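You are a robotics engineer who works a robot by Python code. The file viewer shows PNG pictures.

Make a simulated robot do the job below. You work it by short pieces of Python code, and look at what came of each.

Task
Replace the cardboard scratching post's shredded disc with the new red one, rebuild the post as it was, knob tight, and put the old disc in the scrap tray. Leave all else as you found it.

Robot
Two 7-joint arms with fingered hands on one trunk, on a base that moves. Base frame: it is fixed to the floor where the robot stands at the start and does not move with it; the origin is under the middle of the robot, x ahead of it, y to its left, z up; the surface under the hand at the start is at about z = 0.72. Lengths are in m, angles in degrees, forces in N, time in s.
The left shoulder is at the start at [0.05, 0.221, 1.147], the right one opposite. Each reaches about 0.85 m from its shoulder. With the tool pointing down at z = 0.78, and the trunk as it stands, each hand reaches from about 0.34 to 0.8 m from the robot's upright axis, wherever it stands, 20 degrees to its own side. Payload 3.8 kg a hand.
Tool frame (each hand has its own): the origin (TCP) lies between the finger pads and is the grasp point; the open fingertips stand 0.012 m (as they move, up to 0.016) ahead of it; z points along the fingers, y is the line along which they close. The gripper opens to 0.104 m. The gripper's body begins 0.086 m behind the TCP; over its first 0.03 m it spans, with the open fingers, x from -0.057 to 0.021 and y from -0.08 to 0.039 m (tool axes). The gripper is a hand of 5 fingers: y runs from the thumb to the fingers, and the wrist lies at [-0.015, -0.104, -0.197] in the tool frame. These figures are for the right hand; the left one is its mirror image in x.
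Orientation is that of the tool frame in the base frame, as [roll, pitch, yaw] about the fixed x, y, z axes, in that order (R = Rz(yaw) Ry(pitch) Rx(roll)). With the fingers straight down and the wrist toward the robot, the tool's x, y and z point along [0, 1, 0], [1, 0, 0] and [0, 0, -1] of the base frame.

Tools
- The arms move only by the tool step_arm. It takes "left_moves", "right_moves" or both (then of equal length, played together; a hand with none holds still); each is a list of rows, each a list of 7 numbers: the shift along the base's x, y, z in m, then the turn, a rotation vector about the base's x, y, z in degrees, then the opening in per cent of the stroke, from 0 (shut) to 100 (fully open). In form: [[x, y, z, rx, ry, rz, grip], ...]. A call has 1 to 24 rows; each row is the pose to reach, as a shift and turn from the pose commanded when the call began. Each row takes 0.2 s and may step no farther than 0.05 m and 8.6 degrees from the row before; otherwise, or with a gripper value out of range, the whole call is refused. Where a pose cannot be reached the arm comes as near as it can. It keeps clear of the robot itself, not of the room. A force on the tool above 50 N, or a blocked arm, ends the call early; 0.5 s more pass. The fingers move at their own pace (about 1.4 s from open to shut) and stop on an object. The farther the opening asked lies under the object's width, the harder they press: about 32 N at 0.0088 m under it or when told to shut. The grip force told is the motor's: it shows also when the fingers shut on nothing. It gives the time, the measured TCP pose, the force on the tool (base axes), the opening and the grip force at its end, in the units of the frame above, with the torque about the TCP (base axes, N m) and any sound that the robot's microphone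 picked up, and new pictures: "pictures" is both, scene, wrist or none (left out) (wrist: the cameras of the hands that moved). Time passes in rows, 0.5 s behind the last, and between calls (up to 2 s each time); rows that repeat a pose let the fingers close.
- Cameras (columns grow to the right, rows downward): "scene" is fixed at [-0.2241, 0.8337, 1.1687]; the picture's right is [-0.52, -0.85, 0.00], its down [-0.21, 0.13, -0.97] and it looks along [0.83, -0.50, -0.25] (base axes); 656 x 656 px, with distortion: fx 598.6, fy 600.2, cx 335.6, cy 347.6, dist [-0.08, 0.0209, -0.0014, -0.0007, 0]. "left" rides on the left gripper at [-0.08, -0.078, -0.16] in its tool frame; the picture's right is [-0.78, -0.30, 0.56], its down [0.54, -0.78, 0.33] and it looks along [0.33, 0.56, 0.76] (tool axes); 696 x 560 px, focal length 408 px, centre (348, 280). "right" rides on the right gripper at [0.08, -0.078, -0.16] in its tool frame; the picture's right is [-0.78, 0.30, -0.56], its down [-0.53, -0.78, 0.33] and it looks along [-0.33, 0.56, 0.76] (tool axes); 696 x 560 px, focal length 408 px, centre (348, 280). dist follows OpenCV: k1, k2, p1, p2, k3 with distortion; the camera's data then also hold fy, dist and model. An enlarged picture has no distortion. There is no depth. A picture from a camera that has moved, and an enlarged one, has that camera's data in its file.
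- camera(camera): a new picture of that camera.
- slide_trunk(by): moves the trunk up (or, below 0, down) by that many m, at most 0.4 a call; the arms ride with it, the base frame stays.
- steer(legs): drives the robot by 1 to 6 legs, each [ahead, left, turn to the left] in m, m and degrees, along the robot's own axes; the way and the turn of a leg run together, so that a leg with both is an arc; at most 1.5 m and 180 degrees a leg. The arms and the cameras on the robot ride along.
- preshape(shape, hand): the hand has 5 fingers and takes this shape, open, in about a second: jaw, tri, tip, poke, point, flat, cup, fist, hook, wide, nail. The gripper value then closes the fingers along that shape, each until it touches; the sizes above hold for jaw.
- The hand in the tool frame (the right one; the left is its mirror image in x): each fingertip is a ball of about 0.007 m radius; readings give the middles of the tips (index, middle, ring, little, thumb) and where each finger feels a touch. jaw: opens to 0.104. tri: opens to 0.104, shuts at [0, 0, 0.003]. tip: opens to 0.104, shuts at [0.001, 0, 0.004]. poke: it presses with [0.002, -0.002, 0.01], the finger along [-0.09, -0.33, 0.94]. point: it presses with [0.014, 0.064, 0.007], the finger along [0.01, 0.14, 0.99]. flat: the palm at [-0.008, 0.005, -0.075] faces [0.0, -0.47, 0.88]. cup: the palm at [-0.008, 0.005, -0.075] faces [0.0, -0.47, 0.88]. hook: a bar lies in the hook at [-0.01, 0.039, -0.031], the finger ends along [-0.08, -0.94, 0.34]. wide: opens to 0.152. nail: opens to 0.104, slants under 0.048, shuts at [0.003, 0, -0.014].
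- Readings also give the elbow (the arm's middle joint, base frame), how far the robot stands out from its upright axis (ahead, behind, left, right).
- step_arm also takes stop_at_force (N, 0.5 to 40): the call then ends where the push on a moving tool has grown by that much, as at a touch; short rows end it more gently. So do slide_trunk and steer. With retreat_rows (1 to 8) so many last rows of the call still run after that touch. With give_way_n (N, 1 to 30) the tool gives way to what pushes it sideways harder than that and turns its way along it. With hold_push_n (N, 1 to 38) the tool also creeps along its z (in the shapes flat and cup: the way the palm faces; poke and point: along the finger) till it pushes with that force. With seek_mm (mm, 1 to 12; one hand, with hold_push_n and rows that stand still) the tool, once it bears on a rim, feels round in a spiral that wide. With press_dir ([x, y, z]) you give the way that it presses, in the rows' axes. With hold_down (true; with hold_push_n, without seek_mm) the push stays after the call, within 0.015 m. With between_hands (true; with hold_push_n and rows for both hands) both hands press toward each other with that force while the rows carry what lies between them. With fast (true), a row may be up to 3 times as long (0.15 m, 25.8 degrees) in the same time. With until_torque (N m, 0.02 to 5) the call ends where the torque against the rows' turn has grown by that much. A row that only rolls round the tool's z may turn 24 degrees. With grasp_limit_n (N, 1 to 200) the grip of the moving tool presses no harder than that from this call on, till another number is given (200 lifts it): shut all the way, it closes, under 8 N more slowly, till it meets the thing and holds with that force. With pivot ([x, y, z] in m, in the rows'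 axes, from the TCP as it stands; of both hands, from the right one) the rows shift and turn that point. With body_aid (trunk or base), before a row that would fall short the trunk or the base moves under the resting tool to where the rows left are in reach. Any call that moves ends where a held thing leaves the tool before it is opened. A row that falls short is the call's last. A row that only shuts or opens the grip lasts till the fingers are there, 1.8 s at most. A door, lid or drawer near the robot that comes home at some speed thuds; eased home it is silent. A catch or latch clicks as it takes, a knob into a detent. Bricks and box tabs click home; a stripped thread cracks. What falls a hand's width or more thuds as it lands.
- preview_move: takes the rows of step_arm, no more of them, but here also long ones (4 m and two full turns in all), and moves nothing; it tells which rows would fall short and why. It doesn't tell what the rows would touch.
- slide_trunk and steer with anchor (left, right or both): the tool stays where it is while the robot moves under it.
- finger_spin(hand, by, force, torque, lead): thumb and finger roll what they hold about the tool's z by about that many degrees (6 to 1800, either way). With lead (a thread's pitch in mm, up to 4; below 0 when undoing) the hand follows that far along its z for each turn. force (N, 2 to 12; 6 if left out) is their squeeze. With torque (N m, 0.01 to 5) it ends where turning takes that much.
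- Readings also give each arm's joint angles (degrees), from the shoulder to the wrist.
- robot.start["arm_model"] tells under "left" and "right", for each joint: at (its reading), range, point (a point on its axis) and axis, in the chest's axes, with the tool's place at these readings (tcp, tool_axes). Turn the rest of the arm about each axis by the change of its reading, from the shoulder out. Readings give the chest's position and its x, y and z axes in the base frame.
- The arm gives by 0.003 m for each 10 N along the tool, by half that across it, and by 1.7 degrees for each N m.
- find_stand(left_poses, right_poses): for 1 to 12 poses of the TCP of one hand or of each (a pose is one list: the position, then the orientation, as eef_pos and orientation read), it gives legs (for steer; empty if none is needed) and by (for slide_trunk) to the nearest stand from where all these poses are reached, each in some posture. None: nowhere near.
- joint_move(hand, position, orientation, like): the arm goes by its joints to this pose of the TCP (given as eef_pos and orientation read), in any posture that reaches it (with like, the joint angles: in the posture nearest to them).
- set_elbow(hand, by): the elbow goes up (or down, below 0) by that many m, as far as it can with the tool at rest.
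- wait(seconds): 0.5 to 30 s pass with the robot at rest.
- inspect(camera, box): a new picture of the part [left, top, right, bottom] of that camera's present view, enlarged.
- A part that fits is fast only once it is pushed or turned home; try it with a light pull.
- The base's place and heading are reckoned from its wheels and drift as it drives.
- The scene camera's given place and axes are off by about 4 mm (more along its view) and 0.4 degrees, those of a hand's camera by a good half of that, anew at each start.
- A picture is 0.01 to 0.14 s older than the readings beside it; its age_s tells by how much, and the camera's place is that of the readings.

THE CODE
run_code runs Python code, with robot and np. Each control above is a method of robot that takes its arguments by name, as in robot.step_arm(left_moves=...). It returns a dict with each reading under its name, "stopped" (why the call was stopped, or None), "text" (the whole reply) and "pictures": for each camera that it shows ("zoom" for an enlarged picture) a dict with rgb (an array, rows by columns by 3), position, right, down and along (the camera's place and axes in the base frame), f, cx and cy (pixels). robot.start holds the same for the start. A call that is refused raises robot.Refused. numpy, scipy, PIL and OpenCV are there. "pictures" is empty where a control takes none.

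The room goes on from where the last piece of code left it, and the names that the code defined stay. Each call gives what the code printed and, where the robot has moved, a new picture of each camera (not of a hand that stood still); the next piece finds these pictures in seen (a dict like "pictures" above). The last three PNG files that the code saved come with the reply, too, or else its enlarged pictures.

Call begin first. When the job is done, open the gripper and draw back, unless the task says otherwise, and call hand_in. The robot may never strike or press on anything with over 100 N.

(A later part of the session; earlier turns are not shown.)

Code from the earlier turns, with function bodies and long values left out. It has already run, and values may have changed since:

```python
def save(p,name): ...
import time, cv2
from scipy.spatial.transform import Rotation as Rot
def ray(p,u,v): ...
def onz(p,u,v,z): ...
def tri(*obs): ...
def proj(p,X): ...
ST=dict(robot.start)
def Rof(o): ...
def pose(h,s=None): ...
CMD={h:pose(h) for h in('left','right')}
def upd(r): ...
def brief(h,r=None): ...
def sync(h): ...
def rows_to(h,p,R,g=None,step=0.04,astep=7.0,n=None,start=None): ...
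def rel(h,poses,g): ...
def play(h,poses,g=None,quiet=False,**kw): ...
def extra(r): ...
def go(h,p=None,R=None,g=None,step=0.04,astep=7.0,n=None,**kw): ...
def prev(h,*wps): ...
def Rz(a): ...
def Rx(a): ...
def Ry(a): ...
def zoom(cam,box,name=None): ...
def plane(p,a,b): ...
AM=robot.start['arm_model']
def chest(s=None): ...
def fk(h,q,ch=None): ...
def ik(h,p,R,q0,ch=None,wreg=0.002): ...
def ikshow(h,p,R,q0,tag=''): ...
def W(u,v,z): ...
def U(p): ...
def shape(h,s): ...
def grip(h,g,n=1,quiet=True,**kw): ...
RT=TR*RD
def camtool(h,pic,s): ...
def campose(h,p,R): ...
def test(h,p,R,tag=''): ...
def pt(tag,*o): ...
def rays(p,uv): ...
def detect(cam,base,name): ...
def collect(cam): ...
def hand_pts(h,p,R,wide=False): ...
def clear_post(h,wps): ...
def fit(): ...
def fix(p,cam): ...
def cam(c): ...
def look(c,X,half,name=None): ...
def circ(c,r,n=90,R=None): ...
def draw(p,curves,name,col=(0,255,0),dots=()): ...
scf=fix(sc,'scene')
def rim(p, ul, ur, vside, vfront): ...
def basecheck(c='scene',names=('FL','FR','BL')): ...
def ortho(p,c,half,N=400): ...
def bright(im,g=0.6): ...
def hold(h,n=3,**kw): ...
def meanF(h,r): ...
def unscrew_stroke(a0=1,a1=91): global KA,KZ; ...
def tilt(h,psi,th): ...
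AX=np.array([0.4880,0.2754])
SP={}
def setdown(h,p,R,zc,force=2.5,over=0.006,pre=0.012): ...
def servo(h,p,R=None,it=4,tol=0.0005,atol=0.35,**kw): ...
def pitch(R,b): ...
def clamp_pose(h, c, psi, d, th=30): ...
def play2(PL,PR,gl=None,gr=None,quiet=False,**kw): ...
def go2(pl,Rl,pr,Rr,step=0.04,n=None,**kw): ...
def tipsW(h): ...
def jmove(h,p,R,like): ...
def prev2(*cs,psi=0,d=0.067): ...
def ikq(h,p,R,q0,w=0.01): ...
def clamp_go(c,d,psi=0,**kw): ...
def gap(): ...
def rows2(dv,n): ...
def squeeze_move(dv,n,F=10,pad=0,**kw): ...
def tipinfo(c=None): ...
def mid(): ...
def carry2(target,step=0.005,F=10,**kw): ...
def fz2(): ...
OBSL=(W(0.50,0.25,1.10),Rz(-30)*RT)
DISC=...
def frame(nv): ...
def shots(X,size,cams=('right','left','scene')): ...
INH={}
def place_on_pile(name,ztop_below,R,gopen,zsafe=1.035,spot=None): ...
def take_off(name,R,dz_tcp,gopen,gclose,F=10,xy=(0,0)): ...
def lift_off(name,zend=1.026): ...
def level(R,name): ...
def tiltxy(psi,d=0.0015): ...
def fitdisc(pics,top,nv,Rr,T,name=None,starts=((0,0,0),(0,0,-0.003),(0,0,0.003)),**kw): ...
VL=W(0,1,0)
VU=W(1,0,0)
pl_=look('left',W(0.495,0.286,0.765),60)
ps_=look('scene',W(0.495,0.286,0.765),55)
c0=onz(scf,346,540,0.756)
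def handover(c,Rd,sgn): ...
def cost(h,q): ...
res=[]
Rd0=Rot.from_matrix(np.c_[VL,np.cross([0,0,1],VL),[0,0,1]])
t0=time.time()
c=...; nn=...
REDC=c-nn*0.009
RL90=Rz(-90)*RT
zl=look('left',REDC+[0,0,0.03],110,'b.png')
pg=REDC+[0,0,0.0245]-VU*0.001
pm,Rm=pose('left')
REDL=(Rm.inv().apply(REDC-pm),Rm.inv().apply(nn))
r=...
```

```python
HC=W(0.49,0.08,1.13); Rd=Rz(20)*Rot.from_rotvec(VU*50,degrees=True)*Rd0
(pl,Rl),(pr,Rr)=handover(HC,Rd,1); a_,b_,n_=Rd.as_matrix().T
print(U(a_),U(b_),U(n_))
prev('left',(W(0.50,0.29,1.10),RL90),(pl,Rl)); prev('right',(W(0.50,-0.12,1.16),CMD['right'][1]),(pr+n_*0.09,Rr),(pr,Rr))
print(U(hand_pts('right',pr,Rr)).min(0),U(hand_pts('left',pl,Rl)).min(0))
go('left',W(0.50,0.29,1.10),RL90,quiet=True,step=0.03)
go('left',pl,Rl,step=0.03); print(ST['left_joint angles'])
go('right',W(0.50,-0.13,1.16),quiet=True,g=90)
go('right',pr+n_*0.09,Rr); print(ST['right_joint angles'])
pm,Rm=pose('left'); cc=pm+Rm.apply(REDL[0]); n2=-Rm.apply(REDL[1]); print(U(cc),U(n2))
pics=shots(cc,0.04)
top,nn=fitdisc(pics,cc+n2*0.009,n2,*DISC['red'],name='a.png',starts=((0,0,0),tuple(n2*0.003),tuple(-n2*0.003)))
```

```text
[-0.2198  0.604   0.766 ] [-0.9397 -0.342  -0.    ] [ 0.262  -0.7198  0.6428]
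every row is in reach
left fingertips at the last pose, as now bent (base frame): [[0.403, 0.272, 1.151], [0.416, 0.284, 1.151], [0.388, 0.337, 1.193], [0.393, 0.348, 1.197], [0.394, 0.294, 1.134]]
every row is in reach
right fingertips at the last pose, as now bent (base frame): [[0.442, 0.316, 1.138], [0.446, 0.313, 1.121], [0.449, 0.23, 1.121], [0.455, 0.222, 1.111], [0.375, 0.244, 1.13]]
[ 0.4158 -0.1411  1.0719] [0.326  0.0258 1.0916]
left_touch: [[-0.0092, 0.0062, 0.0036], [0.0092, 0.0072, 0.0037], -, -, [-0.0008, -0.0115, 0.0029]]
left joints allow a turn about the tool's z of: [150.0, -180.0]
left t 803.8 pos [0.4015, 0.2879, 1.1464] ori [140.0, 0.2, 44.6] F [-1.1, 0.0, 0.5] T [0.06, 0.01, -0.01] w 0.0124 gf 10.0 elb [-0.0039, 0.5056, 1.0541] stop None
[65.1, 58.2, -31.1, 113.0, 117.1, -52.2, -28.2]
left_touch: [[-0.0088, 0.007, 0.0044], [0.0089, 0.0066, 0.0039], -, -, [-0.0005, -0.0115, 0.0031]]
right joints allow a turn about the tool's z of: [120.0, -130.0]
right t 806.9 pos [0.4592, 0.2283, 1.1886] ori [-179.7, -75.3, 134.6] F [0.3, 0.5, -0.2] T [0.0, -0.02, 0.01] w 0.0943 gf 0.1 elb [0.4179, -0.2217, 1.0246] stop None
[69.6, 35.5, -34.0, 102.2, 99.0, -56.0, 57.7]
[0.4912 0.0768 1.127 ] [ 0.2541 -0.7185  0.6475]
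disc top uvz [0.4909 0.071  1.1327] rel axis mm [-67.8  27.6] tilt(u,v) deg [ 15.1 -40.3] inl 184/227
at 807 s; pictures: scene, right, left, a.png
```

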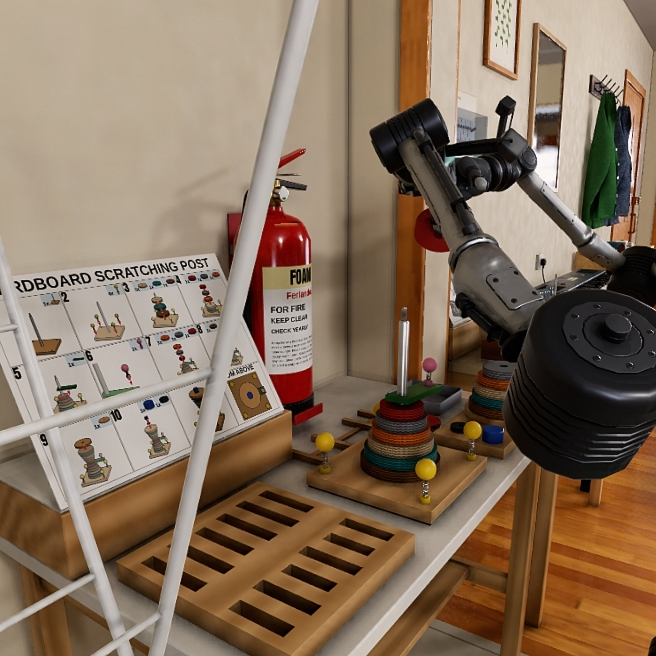

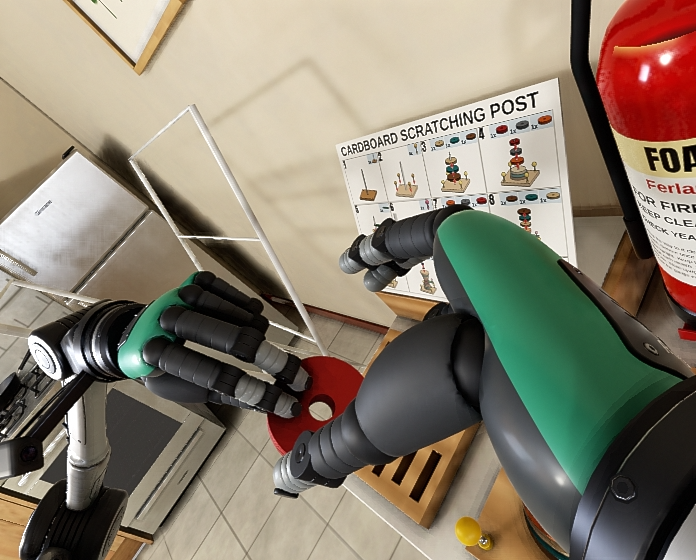

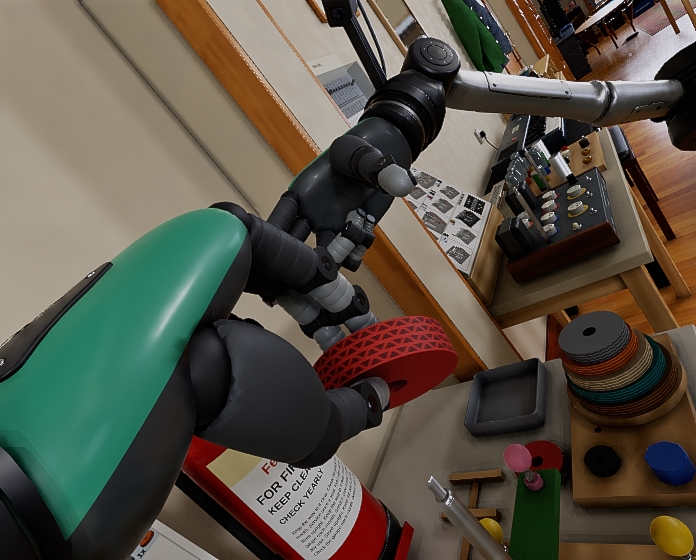

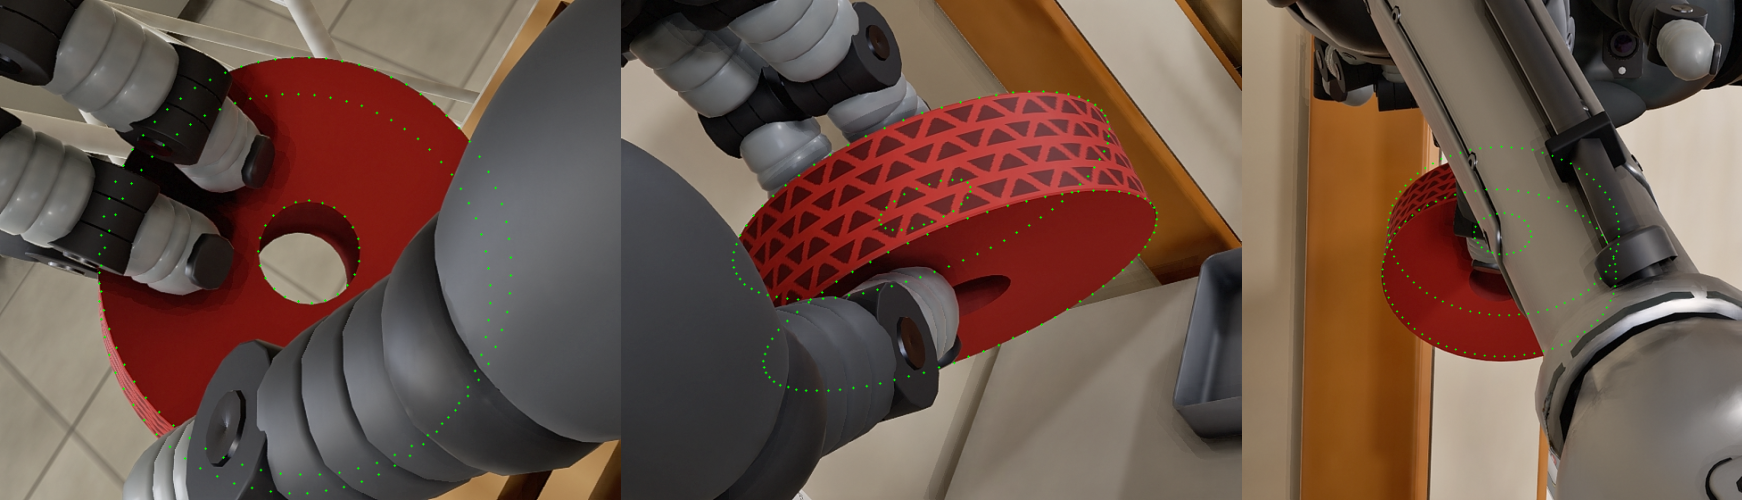

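```python
def rimgrasp(top,nv,a,th,dn):
    a=a-nv*(a@nv); a/=np.linalg.norm(a); t=np.radians(th)
    zr=-nv*np.cos(t)+a*np.sin(t); xr=a*np.cos(t)+nv*np.sin(t)
    return top+nv*dn-a*0.0015, Rot.from_matrix(np.c_[xr,np.cross(zr,xr),zr])
pr,Rr=rimgrasp(top,nn,a_,30,-0.005)
go('right',pr+nn*0.035,Rr,step=0.01,quiet=True,stop_at_force=4)
r=go('right',pr,Rr,step=0.004,stop_at_force=4)
print(servo('right',pr,Rr,it=3,tol=0.0008))
pm,Rm=pose('right')
t2,n3=fitdisc(shots(top,0.04,cams=('right','left')),top,nn,*DISC['red'],name='a.png',starts=((0,0,0),))
print('disc in right tool',Rm.inv().apply(t2-pm),Rm.inv().apply(n3)); print((tipsW('right')[[0,1,4]]-t2)@n3)
```

```text
left_touch: [[-0.0086, 0.0069, 0.0034], [0.0094, 0.0057, 0.0032], -, -, [-0.0003, -0.012, 0.0032]]
right joints allow a turn about the tool's z of: [150.0, -140.0]
right t 811.7 pos [0.4122, 0.2745, 1.1288] ori [-178.3, -78.6, 133.6] F [0.1, -0.3, -0.2] T [-0.03, -0.03, -0.02] w 0.0943 gf 0.1 elb [0.4, -0.2101, 0.9885] stop None
[-0.3312 -0.5414  0.8666]
disc top uvz [0.4922 0.0717 1.132 ] rel axis mm [-66.5  28.3] tilt(u,v) deg [ 15.2 -40.6] inl 183/195
disc in right tool [ 0.0024  0.002  -0.0029] [ 0.4917  0.0001 -0.8708]
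[-0.0029 -0.011  -0.0059]
at 813 s; pictures: scene, right, a.png
```

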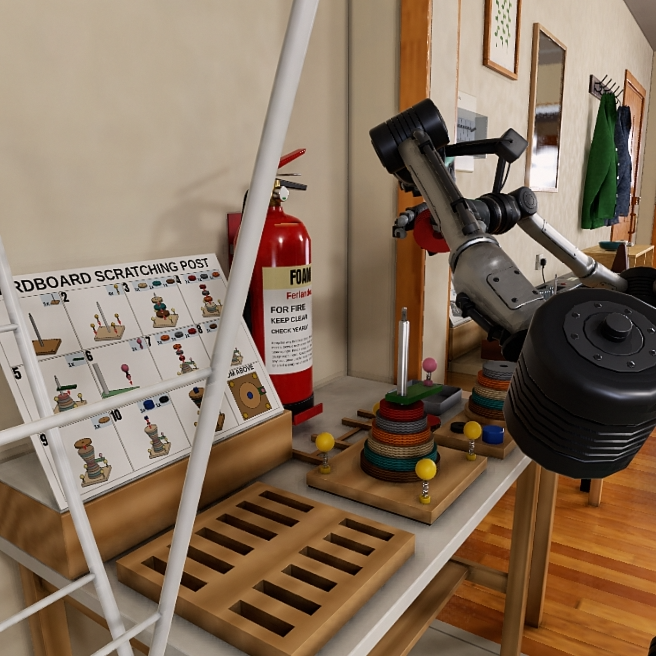

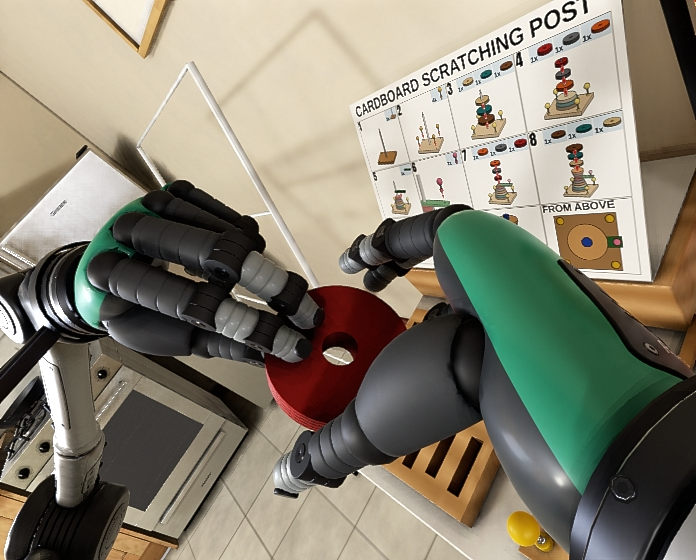

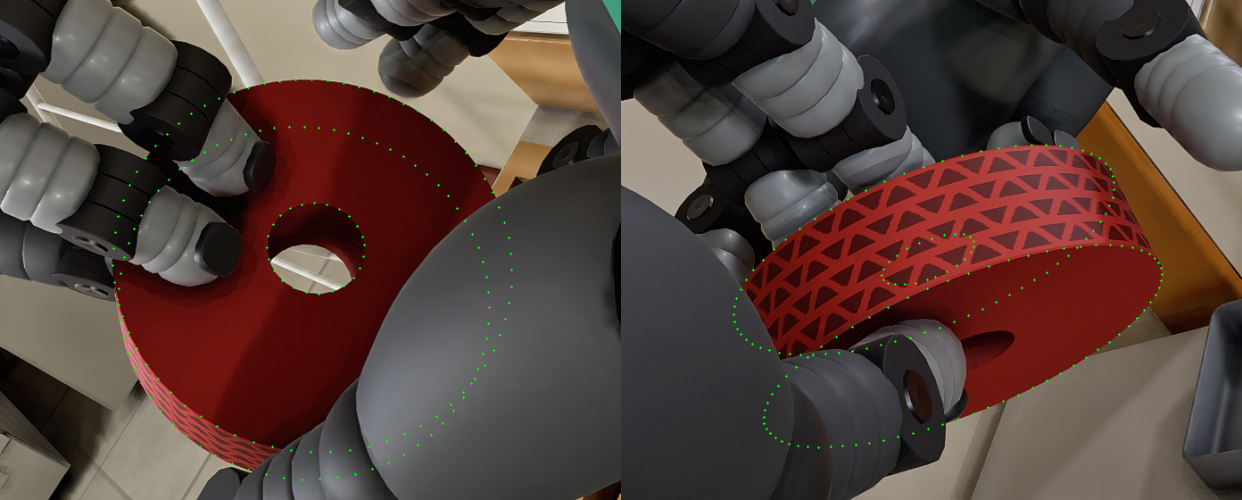

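```python
go('right',CMD['right'][0]-n3*0.0013+Rm.apply([0,0.001,0]),n=1,quiet=True)
r=grip('right',50,5,quiet=False,grasp_limit_n=10); print(r['left_wrist_force'])
if r['right_finger_force']>6 and r['right_grip_width']>0.058:
    r=grip('left',40,3,quiet=False)
    pl,Rl=CMD['left']; r=go('left',pl-Rl.apply([0,0,0.07]),step=0.01,stop_at_force=4)
    go('left',W(0.50,0.25,1.17),quiet=True)
    go('left',*OBSL,quiet=True); print(ST['left_joint angles'],U(ST['left_elbow']))
    pm,Rm=pose('right')
    t2,n3=fitdisc(shots(t2,0.04,cams=('right','scene')),t2,n3,*DISC['red'],name='a.png',starts=((0,0,0),tuple(n3*0.003)))
    INH['red']=(Rm.inv().apply(t2-pm),Rm.inv().apply(n3)); print(INH['red'])
```

```text
left_mean force: [-0.39, -0.63, -0.11]
left_touch: [[-0.0088, 0.0076, 0.0041], [0.009, 0.0064, 0.004], -, -, [-0.0017, -0.0112, 0.0033]]
right_mean force: [0.58, 0.97, 0.06]
right_touch: [[0.0077, 0.0321, 0.0043], [-0.008, 0.034, 0.004], -, -, [0.0, -0.0354, 0.0028]]
right joints allow a turn about the tool's z of: [150.0, -140.0]
right t 815.8 pos [0.4132, 0.2753, 1.1284] ori [-178.3, -78.6, 133.6] F [2.1, 0.9, 0.3] T [0.01, -0.03, -0.03] w 0.0635 gf 10.0 elb [0.3983, -0.2136, 0.9921] stop None
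[-1.1, -0.9, 1.5]
left_mean force: [-0.11, -0.25, 0.04]
right_mean force: [0.22, 0.31, -0.01]
right_touch: [[0.0078, 0.0322, 0.0041], [-0.0078, 0.0338, 0.0043], -, -, [-0.0002, -0.0363, 0.0027]]
left joints allow a turn about the tool's z of: [150.0, -180.0]
left t 817.8 pos [0.4016, 0.2877, 1.1454] ori [140.0, 0.2, 44.5] F [-0.6, -0.7, 0.0] T [0.02, -0.01, 0.0] w 0.0418 gf 0.0 elb [-0.0058, 0.5085, 1.06] stop None
right_touch: [[0.0075, 0.033, 0.0041], [-0.0079, 0.0342, 0.0034], -, -, [-0.0004, -0.0364, 0.0032]]
left joints allow a turn about the tool's z of: [140.0, -190.0]
left t 821.0 pos [0.3689, 0.319, 1.2005] ori [140.0, 0.1, 44.6] F [-0.6, -0.1, 0.7] T [-0.02, 0.03, 0.0] w 0.0418 gf 0.0 elb [-0.02, 0.5108, 1.0745] stop None
[82.6, 64.1, -40.5, 108.9, 87.0, -88.5, 11.4] [0.2017 0.4747 1.1089]
disc top uvz [0.4913 0.0703 1.1304] rel axis mm [-67.4  26.9] tilt(u,v) deg [ 15.3 -40.3] inl 154/188
(array([ 0.0014, -0.0012, -0.0043]), array([ 0.4973,  0.0038, -0.8675]))
at 824 s; pictures: scene, right, left, a.png
```

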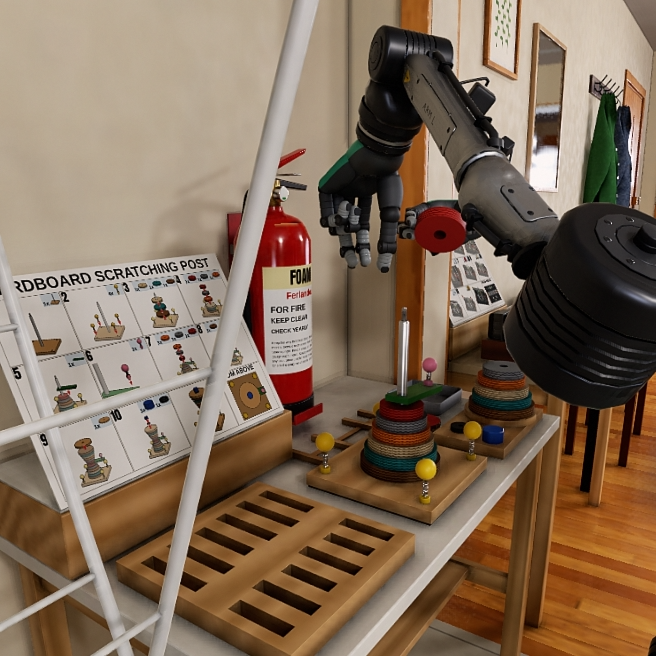

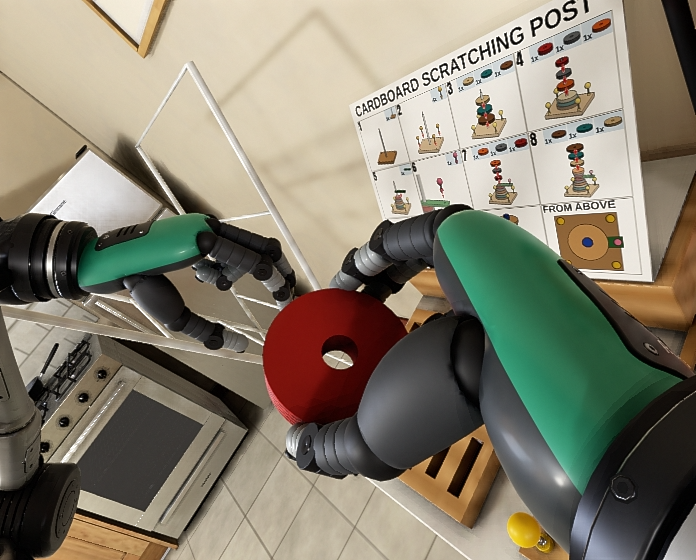

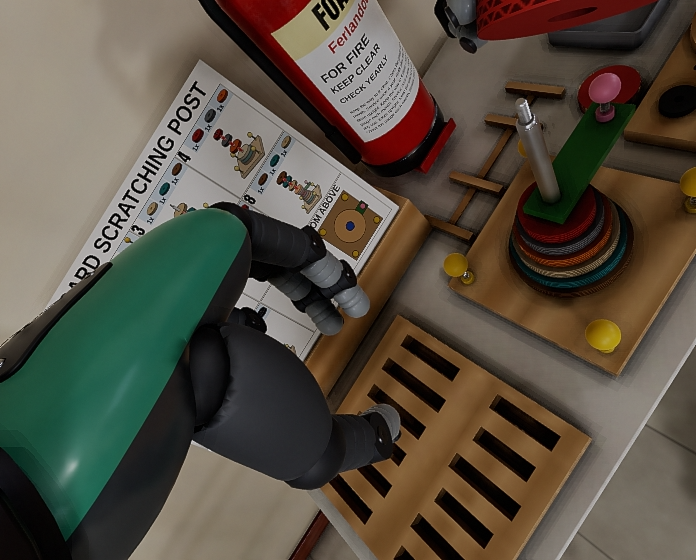

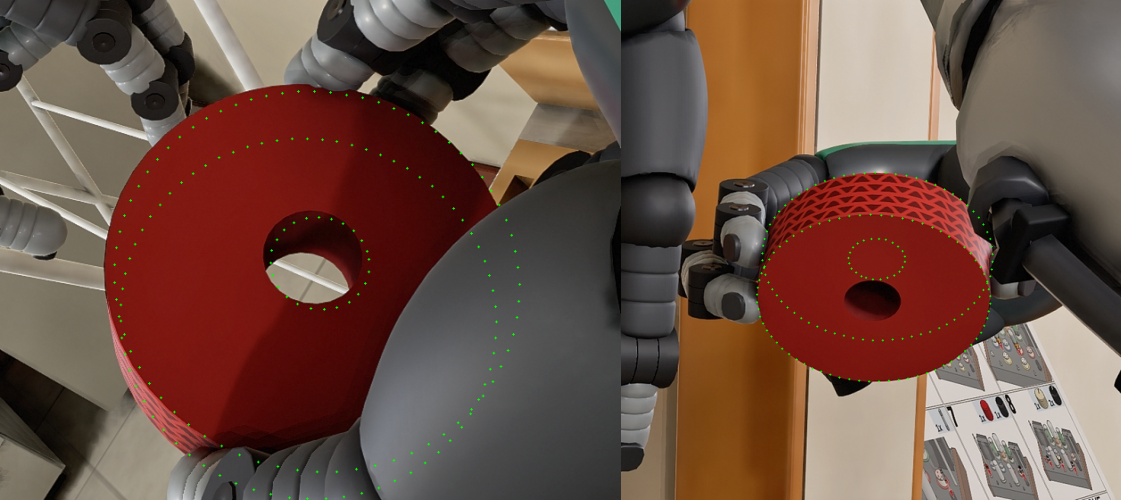

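```python
go('right',W(0.52,-0.02,1.10),level(tilt('right',22,29),'red'),quiet=True,step=0.02)
ROD=np.array([*AX,1.0046])
def rodcurves(ax=None):
    ax=AX if ax is None else ax
    ln=lambda p,q: np.linspace(p,q,25)
    return [circ([*ax,1.0046],0.003,30),circ([*ax,0.9825],0.008,50),circ([*ax,0.94],0.008,50)]
zs_=look('scene',[*AX,0.98],55); zl_=look('left',[*AX,0.98],55)
draw(zs_,rodcurves(),'a.png'); draw(zl_,rodcurves(),'b.png')
zr_=look('right',[*AX,0.98],60); draw(zr_,rodcurves(),'c.png')
print(proj(zs_,ROD),proj(zl_,ROD),proj(zr_,ROD))
```

```text
[[334.0886 237.4103]] [[304.6953 146.923 ]] [[350.7771 200.7654]]
at 826 s; pictures: scene, right, a.png, b.png, c.png
```

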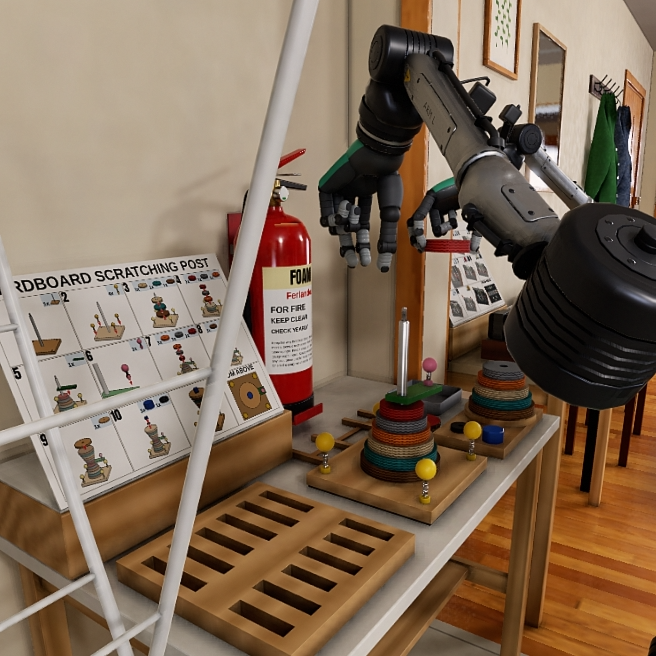

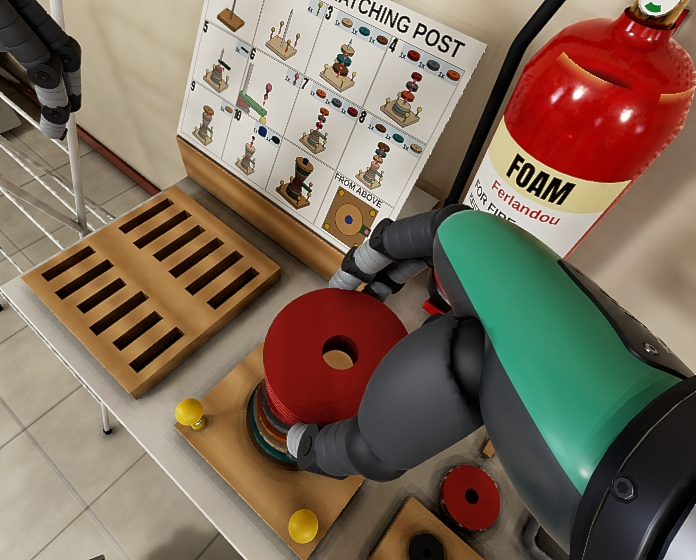

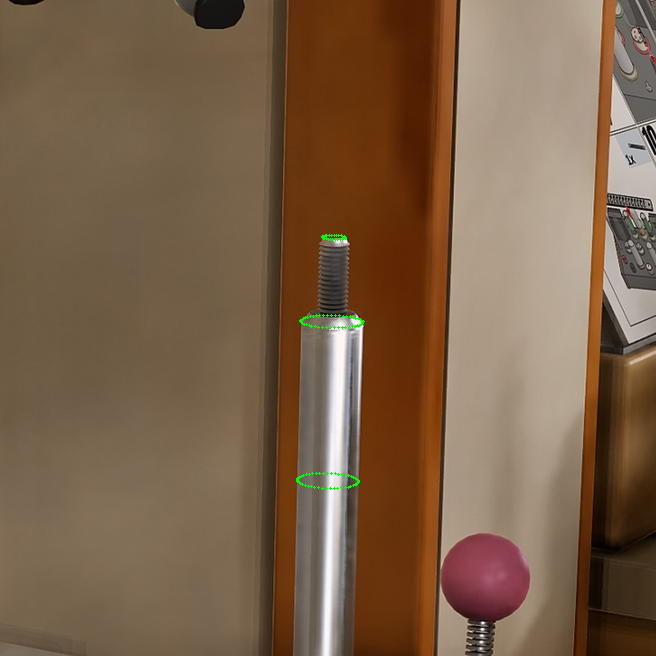

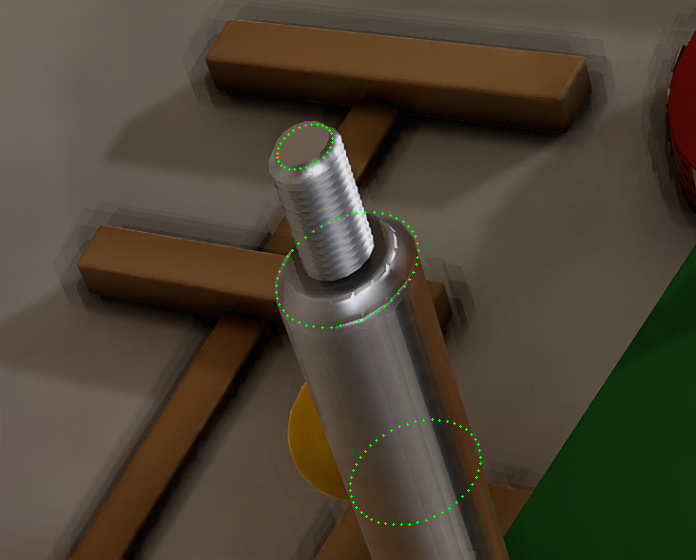

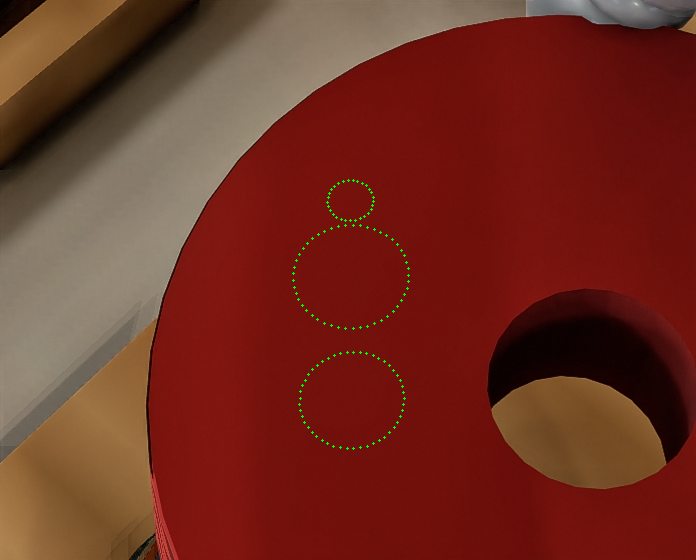

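```python
def disc_now(name,cams=('left','scene'),img='a.png',starts=((0,0,0),(0,0,-0.002),(0,0,0.002))):
    pm,Rm=pose('right'); top=pm+Rm.apply(INH[name][0]); nv=Rm.apply(INH[name][1])
    c,nn=fitdisc(shots(top,DISC[name][0],cams=cams),top,nv,*DISC[name],name=img,starts=starts,rh=0.0086 if name!='washer' else 0.0045)
    INH[name]=(Rm.inv().apply(c-pm),Rm.inv().apply(nn)); return c,nn
def align(name,ztop,it=3,tol=0.0007,lev=True,**kw):
    for i in range(it+1):
        c,nn=disc_now(name,**kw); bot=c-nn*DISC[name][1]; e=AX-(bot[:2]+c[:2])/2; tl=np.degrees(np.arccos(nn[2]))
        if (np.linalg.norm(e)<tol and (tl<0.9 or not lev) and abs(c[2]-ztop)<0.002) or i==it: break
        p0,R0=CMD['right']; dR=Rot.identity()
        if lev and tl>=0.9:
            ax=np.cross(nn,[0,0,1]); dR=Rot.from_rotvec(ax/np.linalg.norm(ax)*np.radians(tl))
        pm=pose('right')[0]; midc=(bot+c)/2
        dp=np.array([*e,ztop-c[2] if abs(c[2]-ztop)>0.001 else 0])+(midc-pm)-dR.apply(midc-pm)
        go('right',p0+dp,dR*R0,quiet=True,n=2)
    return c,nn,e
def over_rod(name,R,ztop):
    R=level(R,name); tgt=np.array([*AX,ztop])-R.apply(INH[name][0])
    go('right',[*CMD['right'][0][:2],max(1.045,CMD['right'][0][2])],quiet=True,step=0.02)
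    go('right',[tgt[0],tgt[1],max(1.045,tgt[2]+0.01)],R,quiet=True,step=0.025)
    go('right',tgt,R,quiet=True,step=0.006)
over_rod('red',tilt('right',22,29),1.030)
c,nn,e=align('red',1.030)
if np.linalg.norm(e)<0.002:
    r=go('right',CMD['right'][0]+[0,0,1.006-c[2]],step=0.003,stop_at_force=3)
    c,nn,e=align('red',1.006)
```

```text
disc top uvz [0.5588 0.0449 1.03  ] rel axis mm [0.2 1.6] tilt(u,v) deg [ 0.8 -2.8] inl 249/262
disc top uvz [0.5589 0.0426 1.03  ] rel axis mm [ 0.2 -0.7] tilt(u,v) deg [ 0.1 -0.2] inl 252/264
disc top uvz [0.5586 0.0434 1.0303] rel axis mm [-0.1  0. ] tilt(u,v) deg [ 0.1 -0.1] inl 247/259
right_touch: [[0.0079, 0.0316, 0.0031], [-0.0083, 0.0338, 0.0039], -, -, [0.0, -0.0364, 0.0032]]
right joints allow a turn about the tool's z of: [120.0, -100.0]
right t 832.6 pos [0.4872, 0.2754, 1.0013] ori [-179.8, -27.2, 137.2] F [0.4, 0.2, 0.3] T [0.0, 0.01, 0.01] w 0.064 gf 10.0 elb [0.4268, -0.1731, 1.0536] stop None
disc top uvz [0.5586 0.0429 1.0054] rel axis mm [-0.  -0.4] tilt(u,v) deg [-0.5  0.2] inl 251/259
at 833 s; pictures: scene, right, a.png
```

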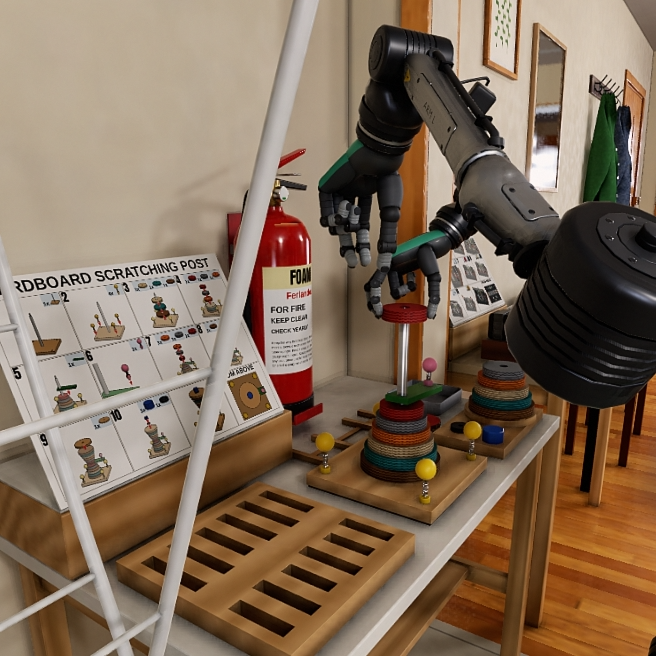

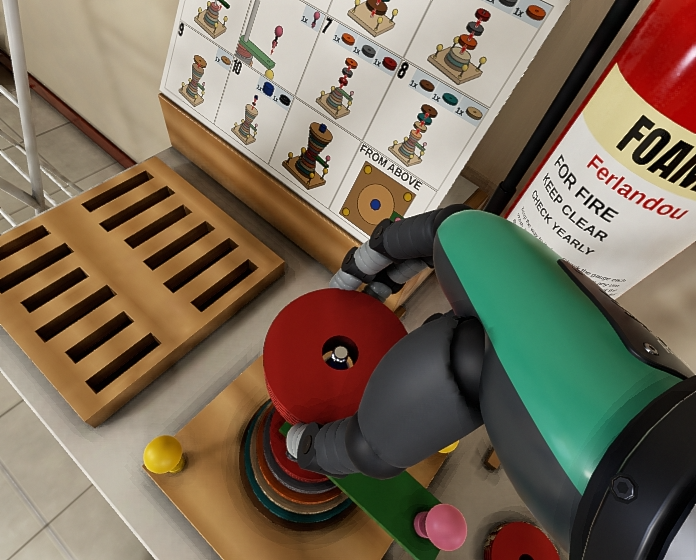

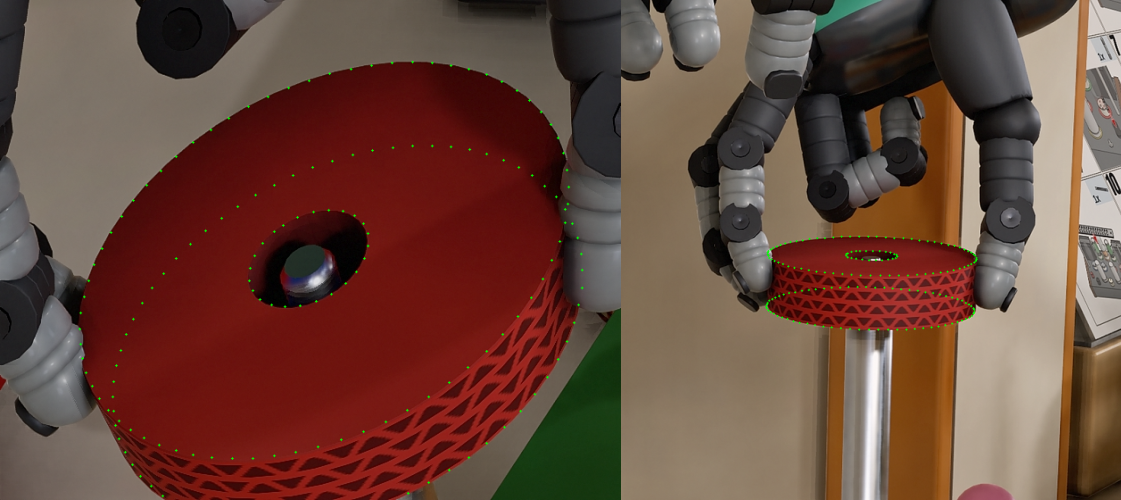

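```python
def ztop_now(name):
    pm,Rm=pose('right'); return (pm+Rm.apply(INH[name][0]))[2]
def slide_down(name,zend,seg=0.025,force=5):
    stops=0
    while ztop_now(name)>zend+0.001 and stops<4:
        d=min(seg,ztop_now(name)-zend)
        r=go('right',CMD['right'][0]-[0,0,d],step=0.0025,stop_at_force=force,quiet=True); s=r['stopped']
        r=hold('right'); f=meanF('right',r); print('ztop %.4f'%ztop_now(name),'F',f,'stopped' if s else '')
        if s: stops+=1
        if np.linalg.norm(f[:2])>1.2: go('right',CMD['right'][0]+np.clip(f*0.0004,-0.0012,0.0012)*[1,1,0],n=1,quiet=True)
        if f[2]>5: break
slide_down('red',0.886)
look('scene',[*AX,0.89],60,'a.png');
```

```text
ztop 0.9807 F [0.97 0.37 0.08] 
ztop 0.9551 F [ 0.12  0.1  -0.15] 
ztop 0.9307 F [-0.28  0.2   0.27] 
ztop 0.9052 F [ 0.27  0.38 -0.07] 
ztop 0.8848 F [ 0.61 -0.17 -0.06]
at 849 s; pictures: scene, right, a.png
```

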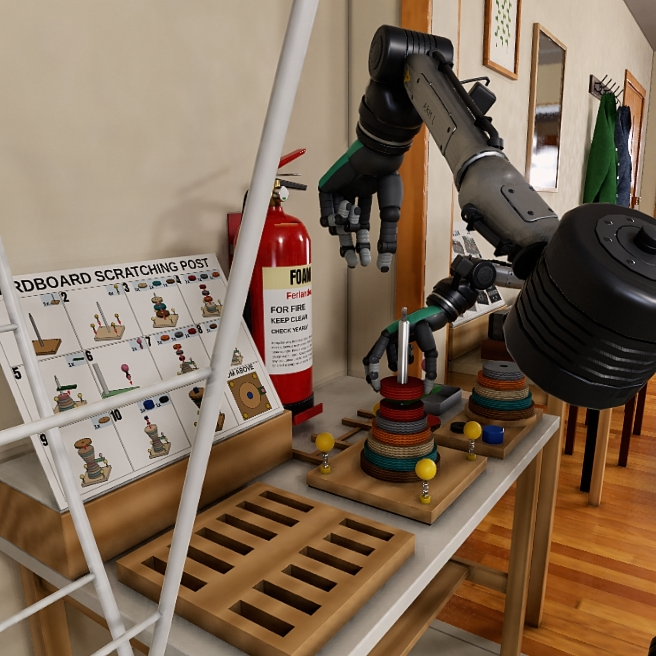

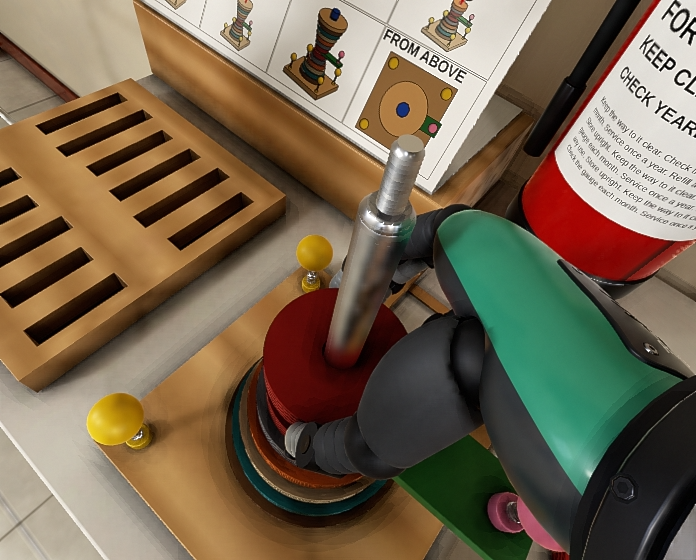

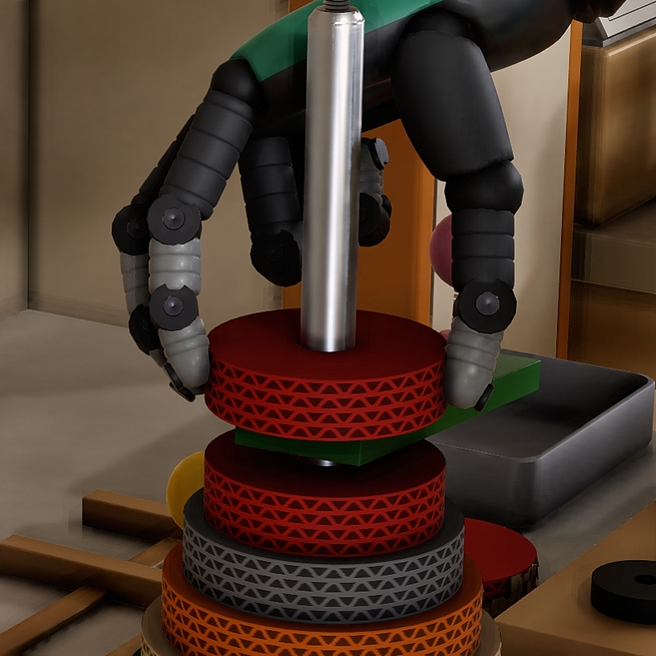

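```python
def seat(name,zseat,F=2.0,maxover=0.004):
    for i in range(14):
        r=hold('right'); f=meanF('right',r); z=ztop_now(name)
        if f[2]>F or z<zseat-maxover: break
        go('right',CMD['right'][0]-[0,0,0.0012 if z<zseat+0.003 else 0.002],n=1,quiet=True)
    print('seated: ztop %.4f'%z,'F',f)
def release(gopen,zup=1.04):
    grip('right',gopen,3)
    r=go('right',CMD['right'][0]+[0,0,0.02],step=0.005,quiet=True,stop_at_force=4); print([l for l in extra(r) if 'touch' in l])
    go('right',[*CMD['right'][0][:2],zup],step=0.015,quiet=True)
seat('red',0.878)
look('scene',[*AX,0.89],60,'a.png')
release(84)
look('scene',[*AX,0.89],60,'b.png')
basecheck('scene',('FL','BL','PK')); basecheck('left',('FL','FR','BL','PK'));
```

```text
seated: ztop 0.8787 F [-0.13  0.02  3.9 ]
[]
base shift mm (u,v): {'FL': [0.8, -0.0], 'BL': [-0.1, -0.0], 'PK': [-5.9, 17.9]}
base shift mm (u,v): {'FL': [0.5, 0.2], 'BL': [0.3, 0.4], 'PK': [1.7, 1.9]}
at 863 s; pictures: scene, right, a.png, b.png
```

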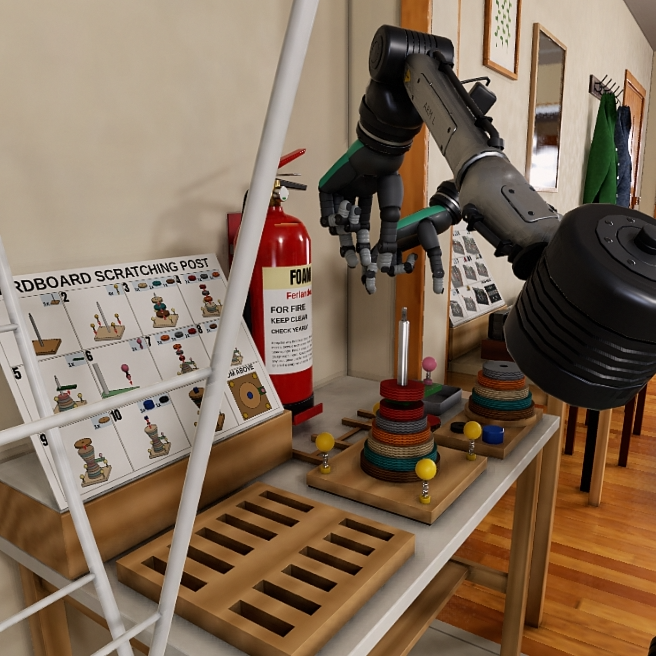

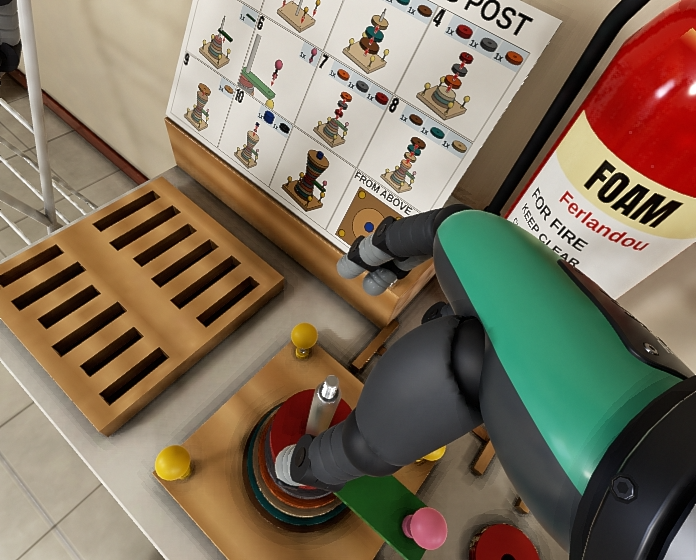

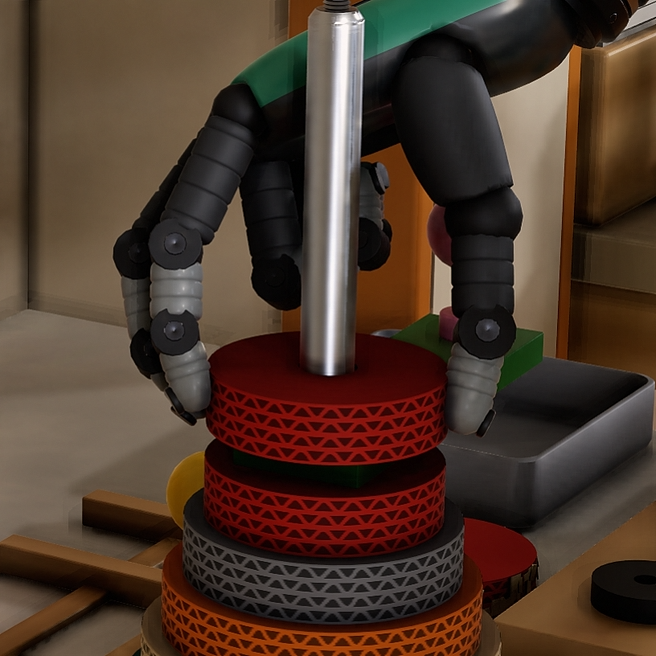

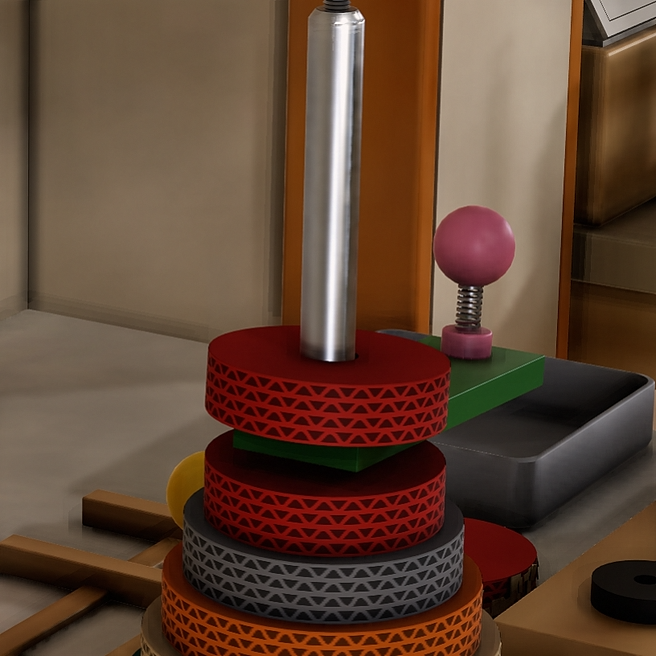

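```python
PT=dict(brown=0.7715,teal=0.7895,beige=0.8075,orange=0.8255,grey=0.8435)
def pick_pile(name,R,dz,gopen,gclose,yoff=0.0,xoff=0.0,F=10):
    top=np.array([*SP[name+'_top'][:2],PT[name]])
    yh=R.apply([0,1,0])*[1,1,0]; yh/=np.linalg.norm(yh); xh=R.apply([1,0,0])*[1,1,0]; xh/=np.linalg.norm(xh)
    p=top+[0,0,dz]+yh*yoff+xh*xoff
    go('right',[*CMD['right'][0][:2],max(1.04,CMD['right'][0][2])],quiet=True,step=0.02)
    go('right',[p[0],p[1],1.04],R,g=gopen,quiet=True,step=0.03)
    go('right',p+[0,0,0.045],R,quiet=True,step=0.025)
    c,nn=fitdisc(shots(top,DISC[name][0],cams=('right',)),top,[0,0,1],*DISC[name],name='b.png',fixn=True)
    if np.linalg.norm(c-top)>0.006: print('disc is elsewhere'); return None
    top=np.array([c[0],c[1],(c[2]+top[2])/2]); p=top+[0,0,dz]+yh*yoff+xh*xoff
    go('right',p+[0,0,0.022],R,quiet=True,step=0.01); servo('right',p+[0,0,0.022],R,it=1,tol=0.001)
    r=go('right',CMD['right'][0]-[0,0,0.022],step=0.003,stop_at_force=3,quiet=True)
    if r['stopped']: return None
    print('servo',servo('right',p,R,it=2,tol=0.001))
    r=grip('right',gclose,5,quiet=False,grasp_limit_n=F)
    pm,Rm=pose('right'); INH[name]=(Rm.inv().apply(top+yh*yoff-pm),Rm.inv().apply([0,0,1]))
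    r=go('right',CMD['right'][0]+[0,0,0.012],step=0.003,quiet=True)
    r=go('right',CMD['right'][0]+[0,0,0.02],step=0.006)
    disc_now(name,cams=('right',),img='c.png'); print(INH[name])
    return True
ok=pick_pile('grey',tilt('right',22,29),-0.004,100,60,yoff=0.006,xoff=-0.0015)
```

```text
disc top uvz [ 0.5002 -0.2829  0.8441] rel axis mm [ -58.5 -326.3] tilt(u,v) deg [-0.  0.] inl 87/88
servo [-0.2995 -0.3448 -1.9047]
left_mean force: [-0.14, 0.16, 0.13]
right_mean force: [0.05, 0.02, 0.05]
right_touch: [[0.008, 0.0426, -0.0014], [-0.0081, 0.0437, 0.005], -, -, [0.0017, -0.038, 0.0032]]
right joints allow a turn about the tool's z of: [190.0, -90.0]
right t 876.9 pos [0.578, -0.0421, 0.8379] ori [180.0, -29.1, 136.9] F [0.2, 0.4, 0.2] T [0.02, 0.02, 0.01] w 0.0809 gf 9.8 elb [0.3264, -0.3946, 1.0534] stop None
right_touch: [[0.0078, 0.0429, -0.0019], [-0.0081, 0.0437, 0.0043], -, -, [0.0001, -0.0385, 0.0035]]
right joints allow a turn about the tool's z of: [190.0, -90.0]
right t 879.6 pos [0.578, -0.0419, 0.8718] ori [180.0, -29.1, 136.9] F [0.4, -0.1, -0.1] T [-0.02, 0.03, -0.02] w 0.0803 gf 10.3 elb [0.3285, -0.3967, 1.0645] stop None
disc top uvz [ 0.5086 -0.2816  0.8771] rel axis mm [ -50. -325.] tilt(u,v) deg [ 0.6 -1.9] inl 91/94
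(array([ 0.0023,  0.0025, -0.0048]), array([ 0.4557, -0.0021, -0.8901]))
at 880 s; pictures: scene, right, b.png, c.png
```

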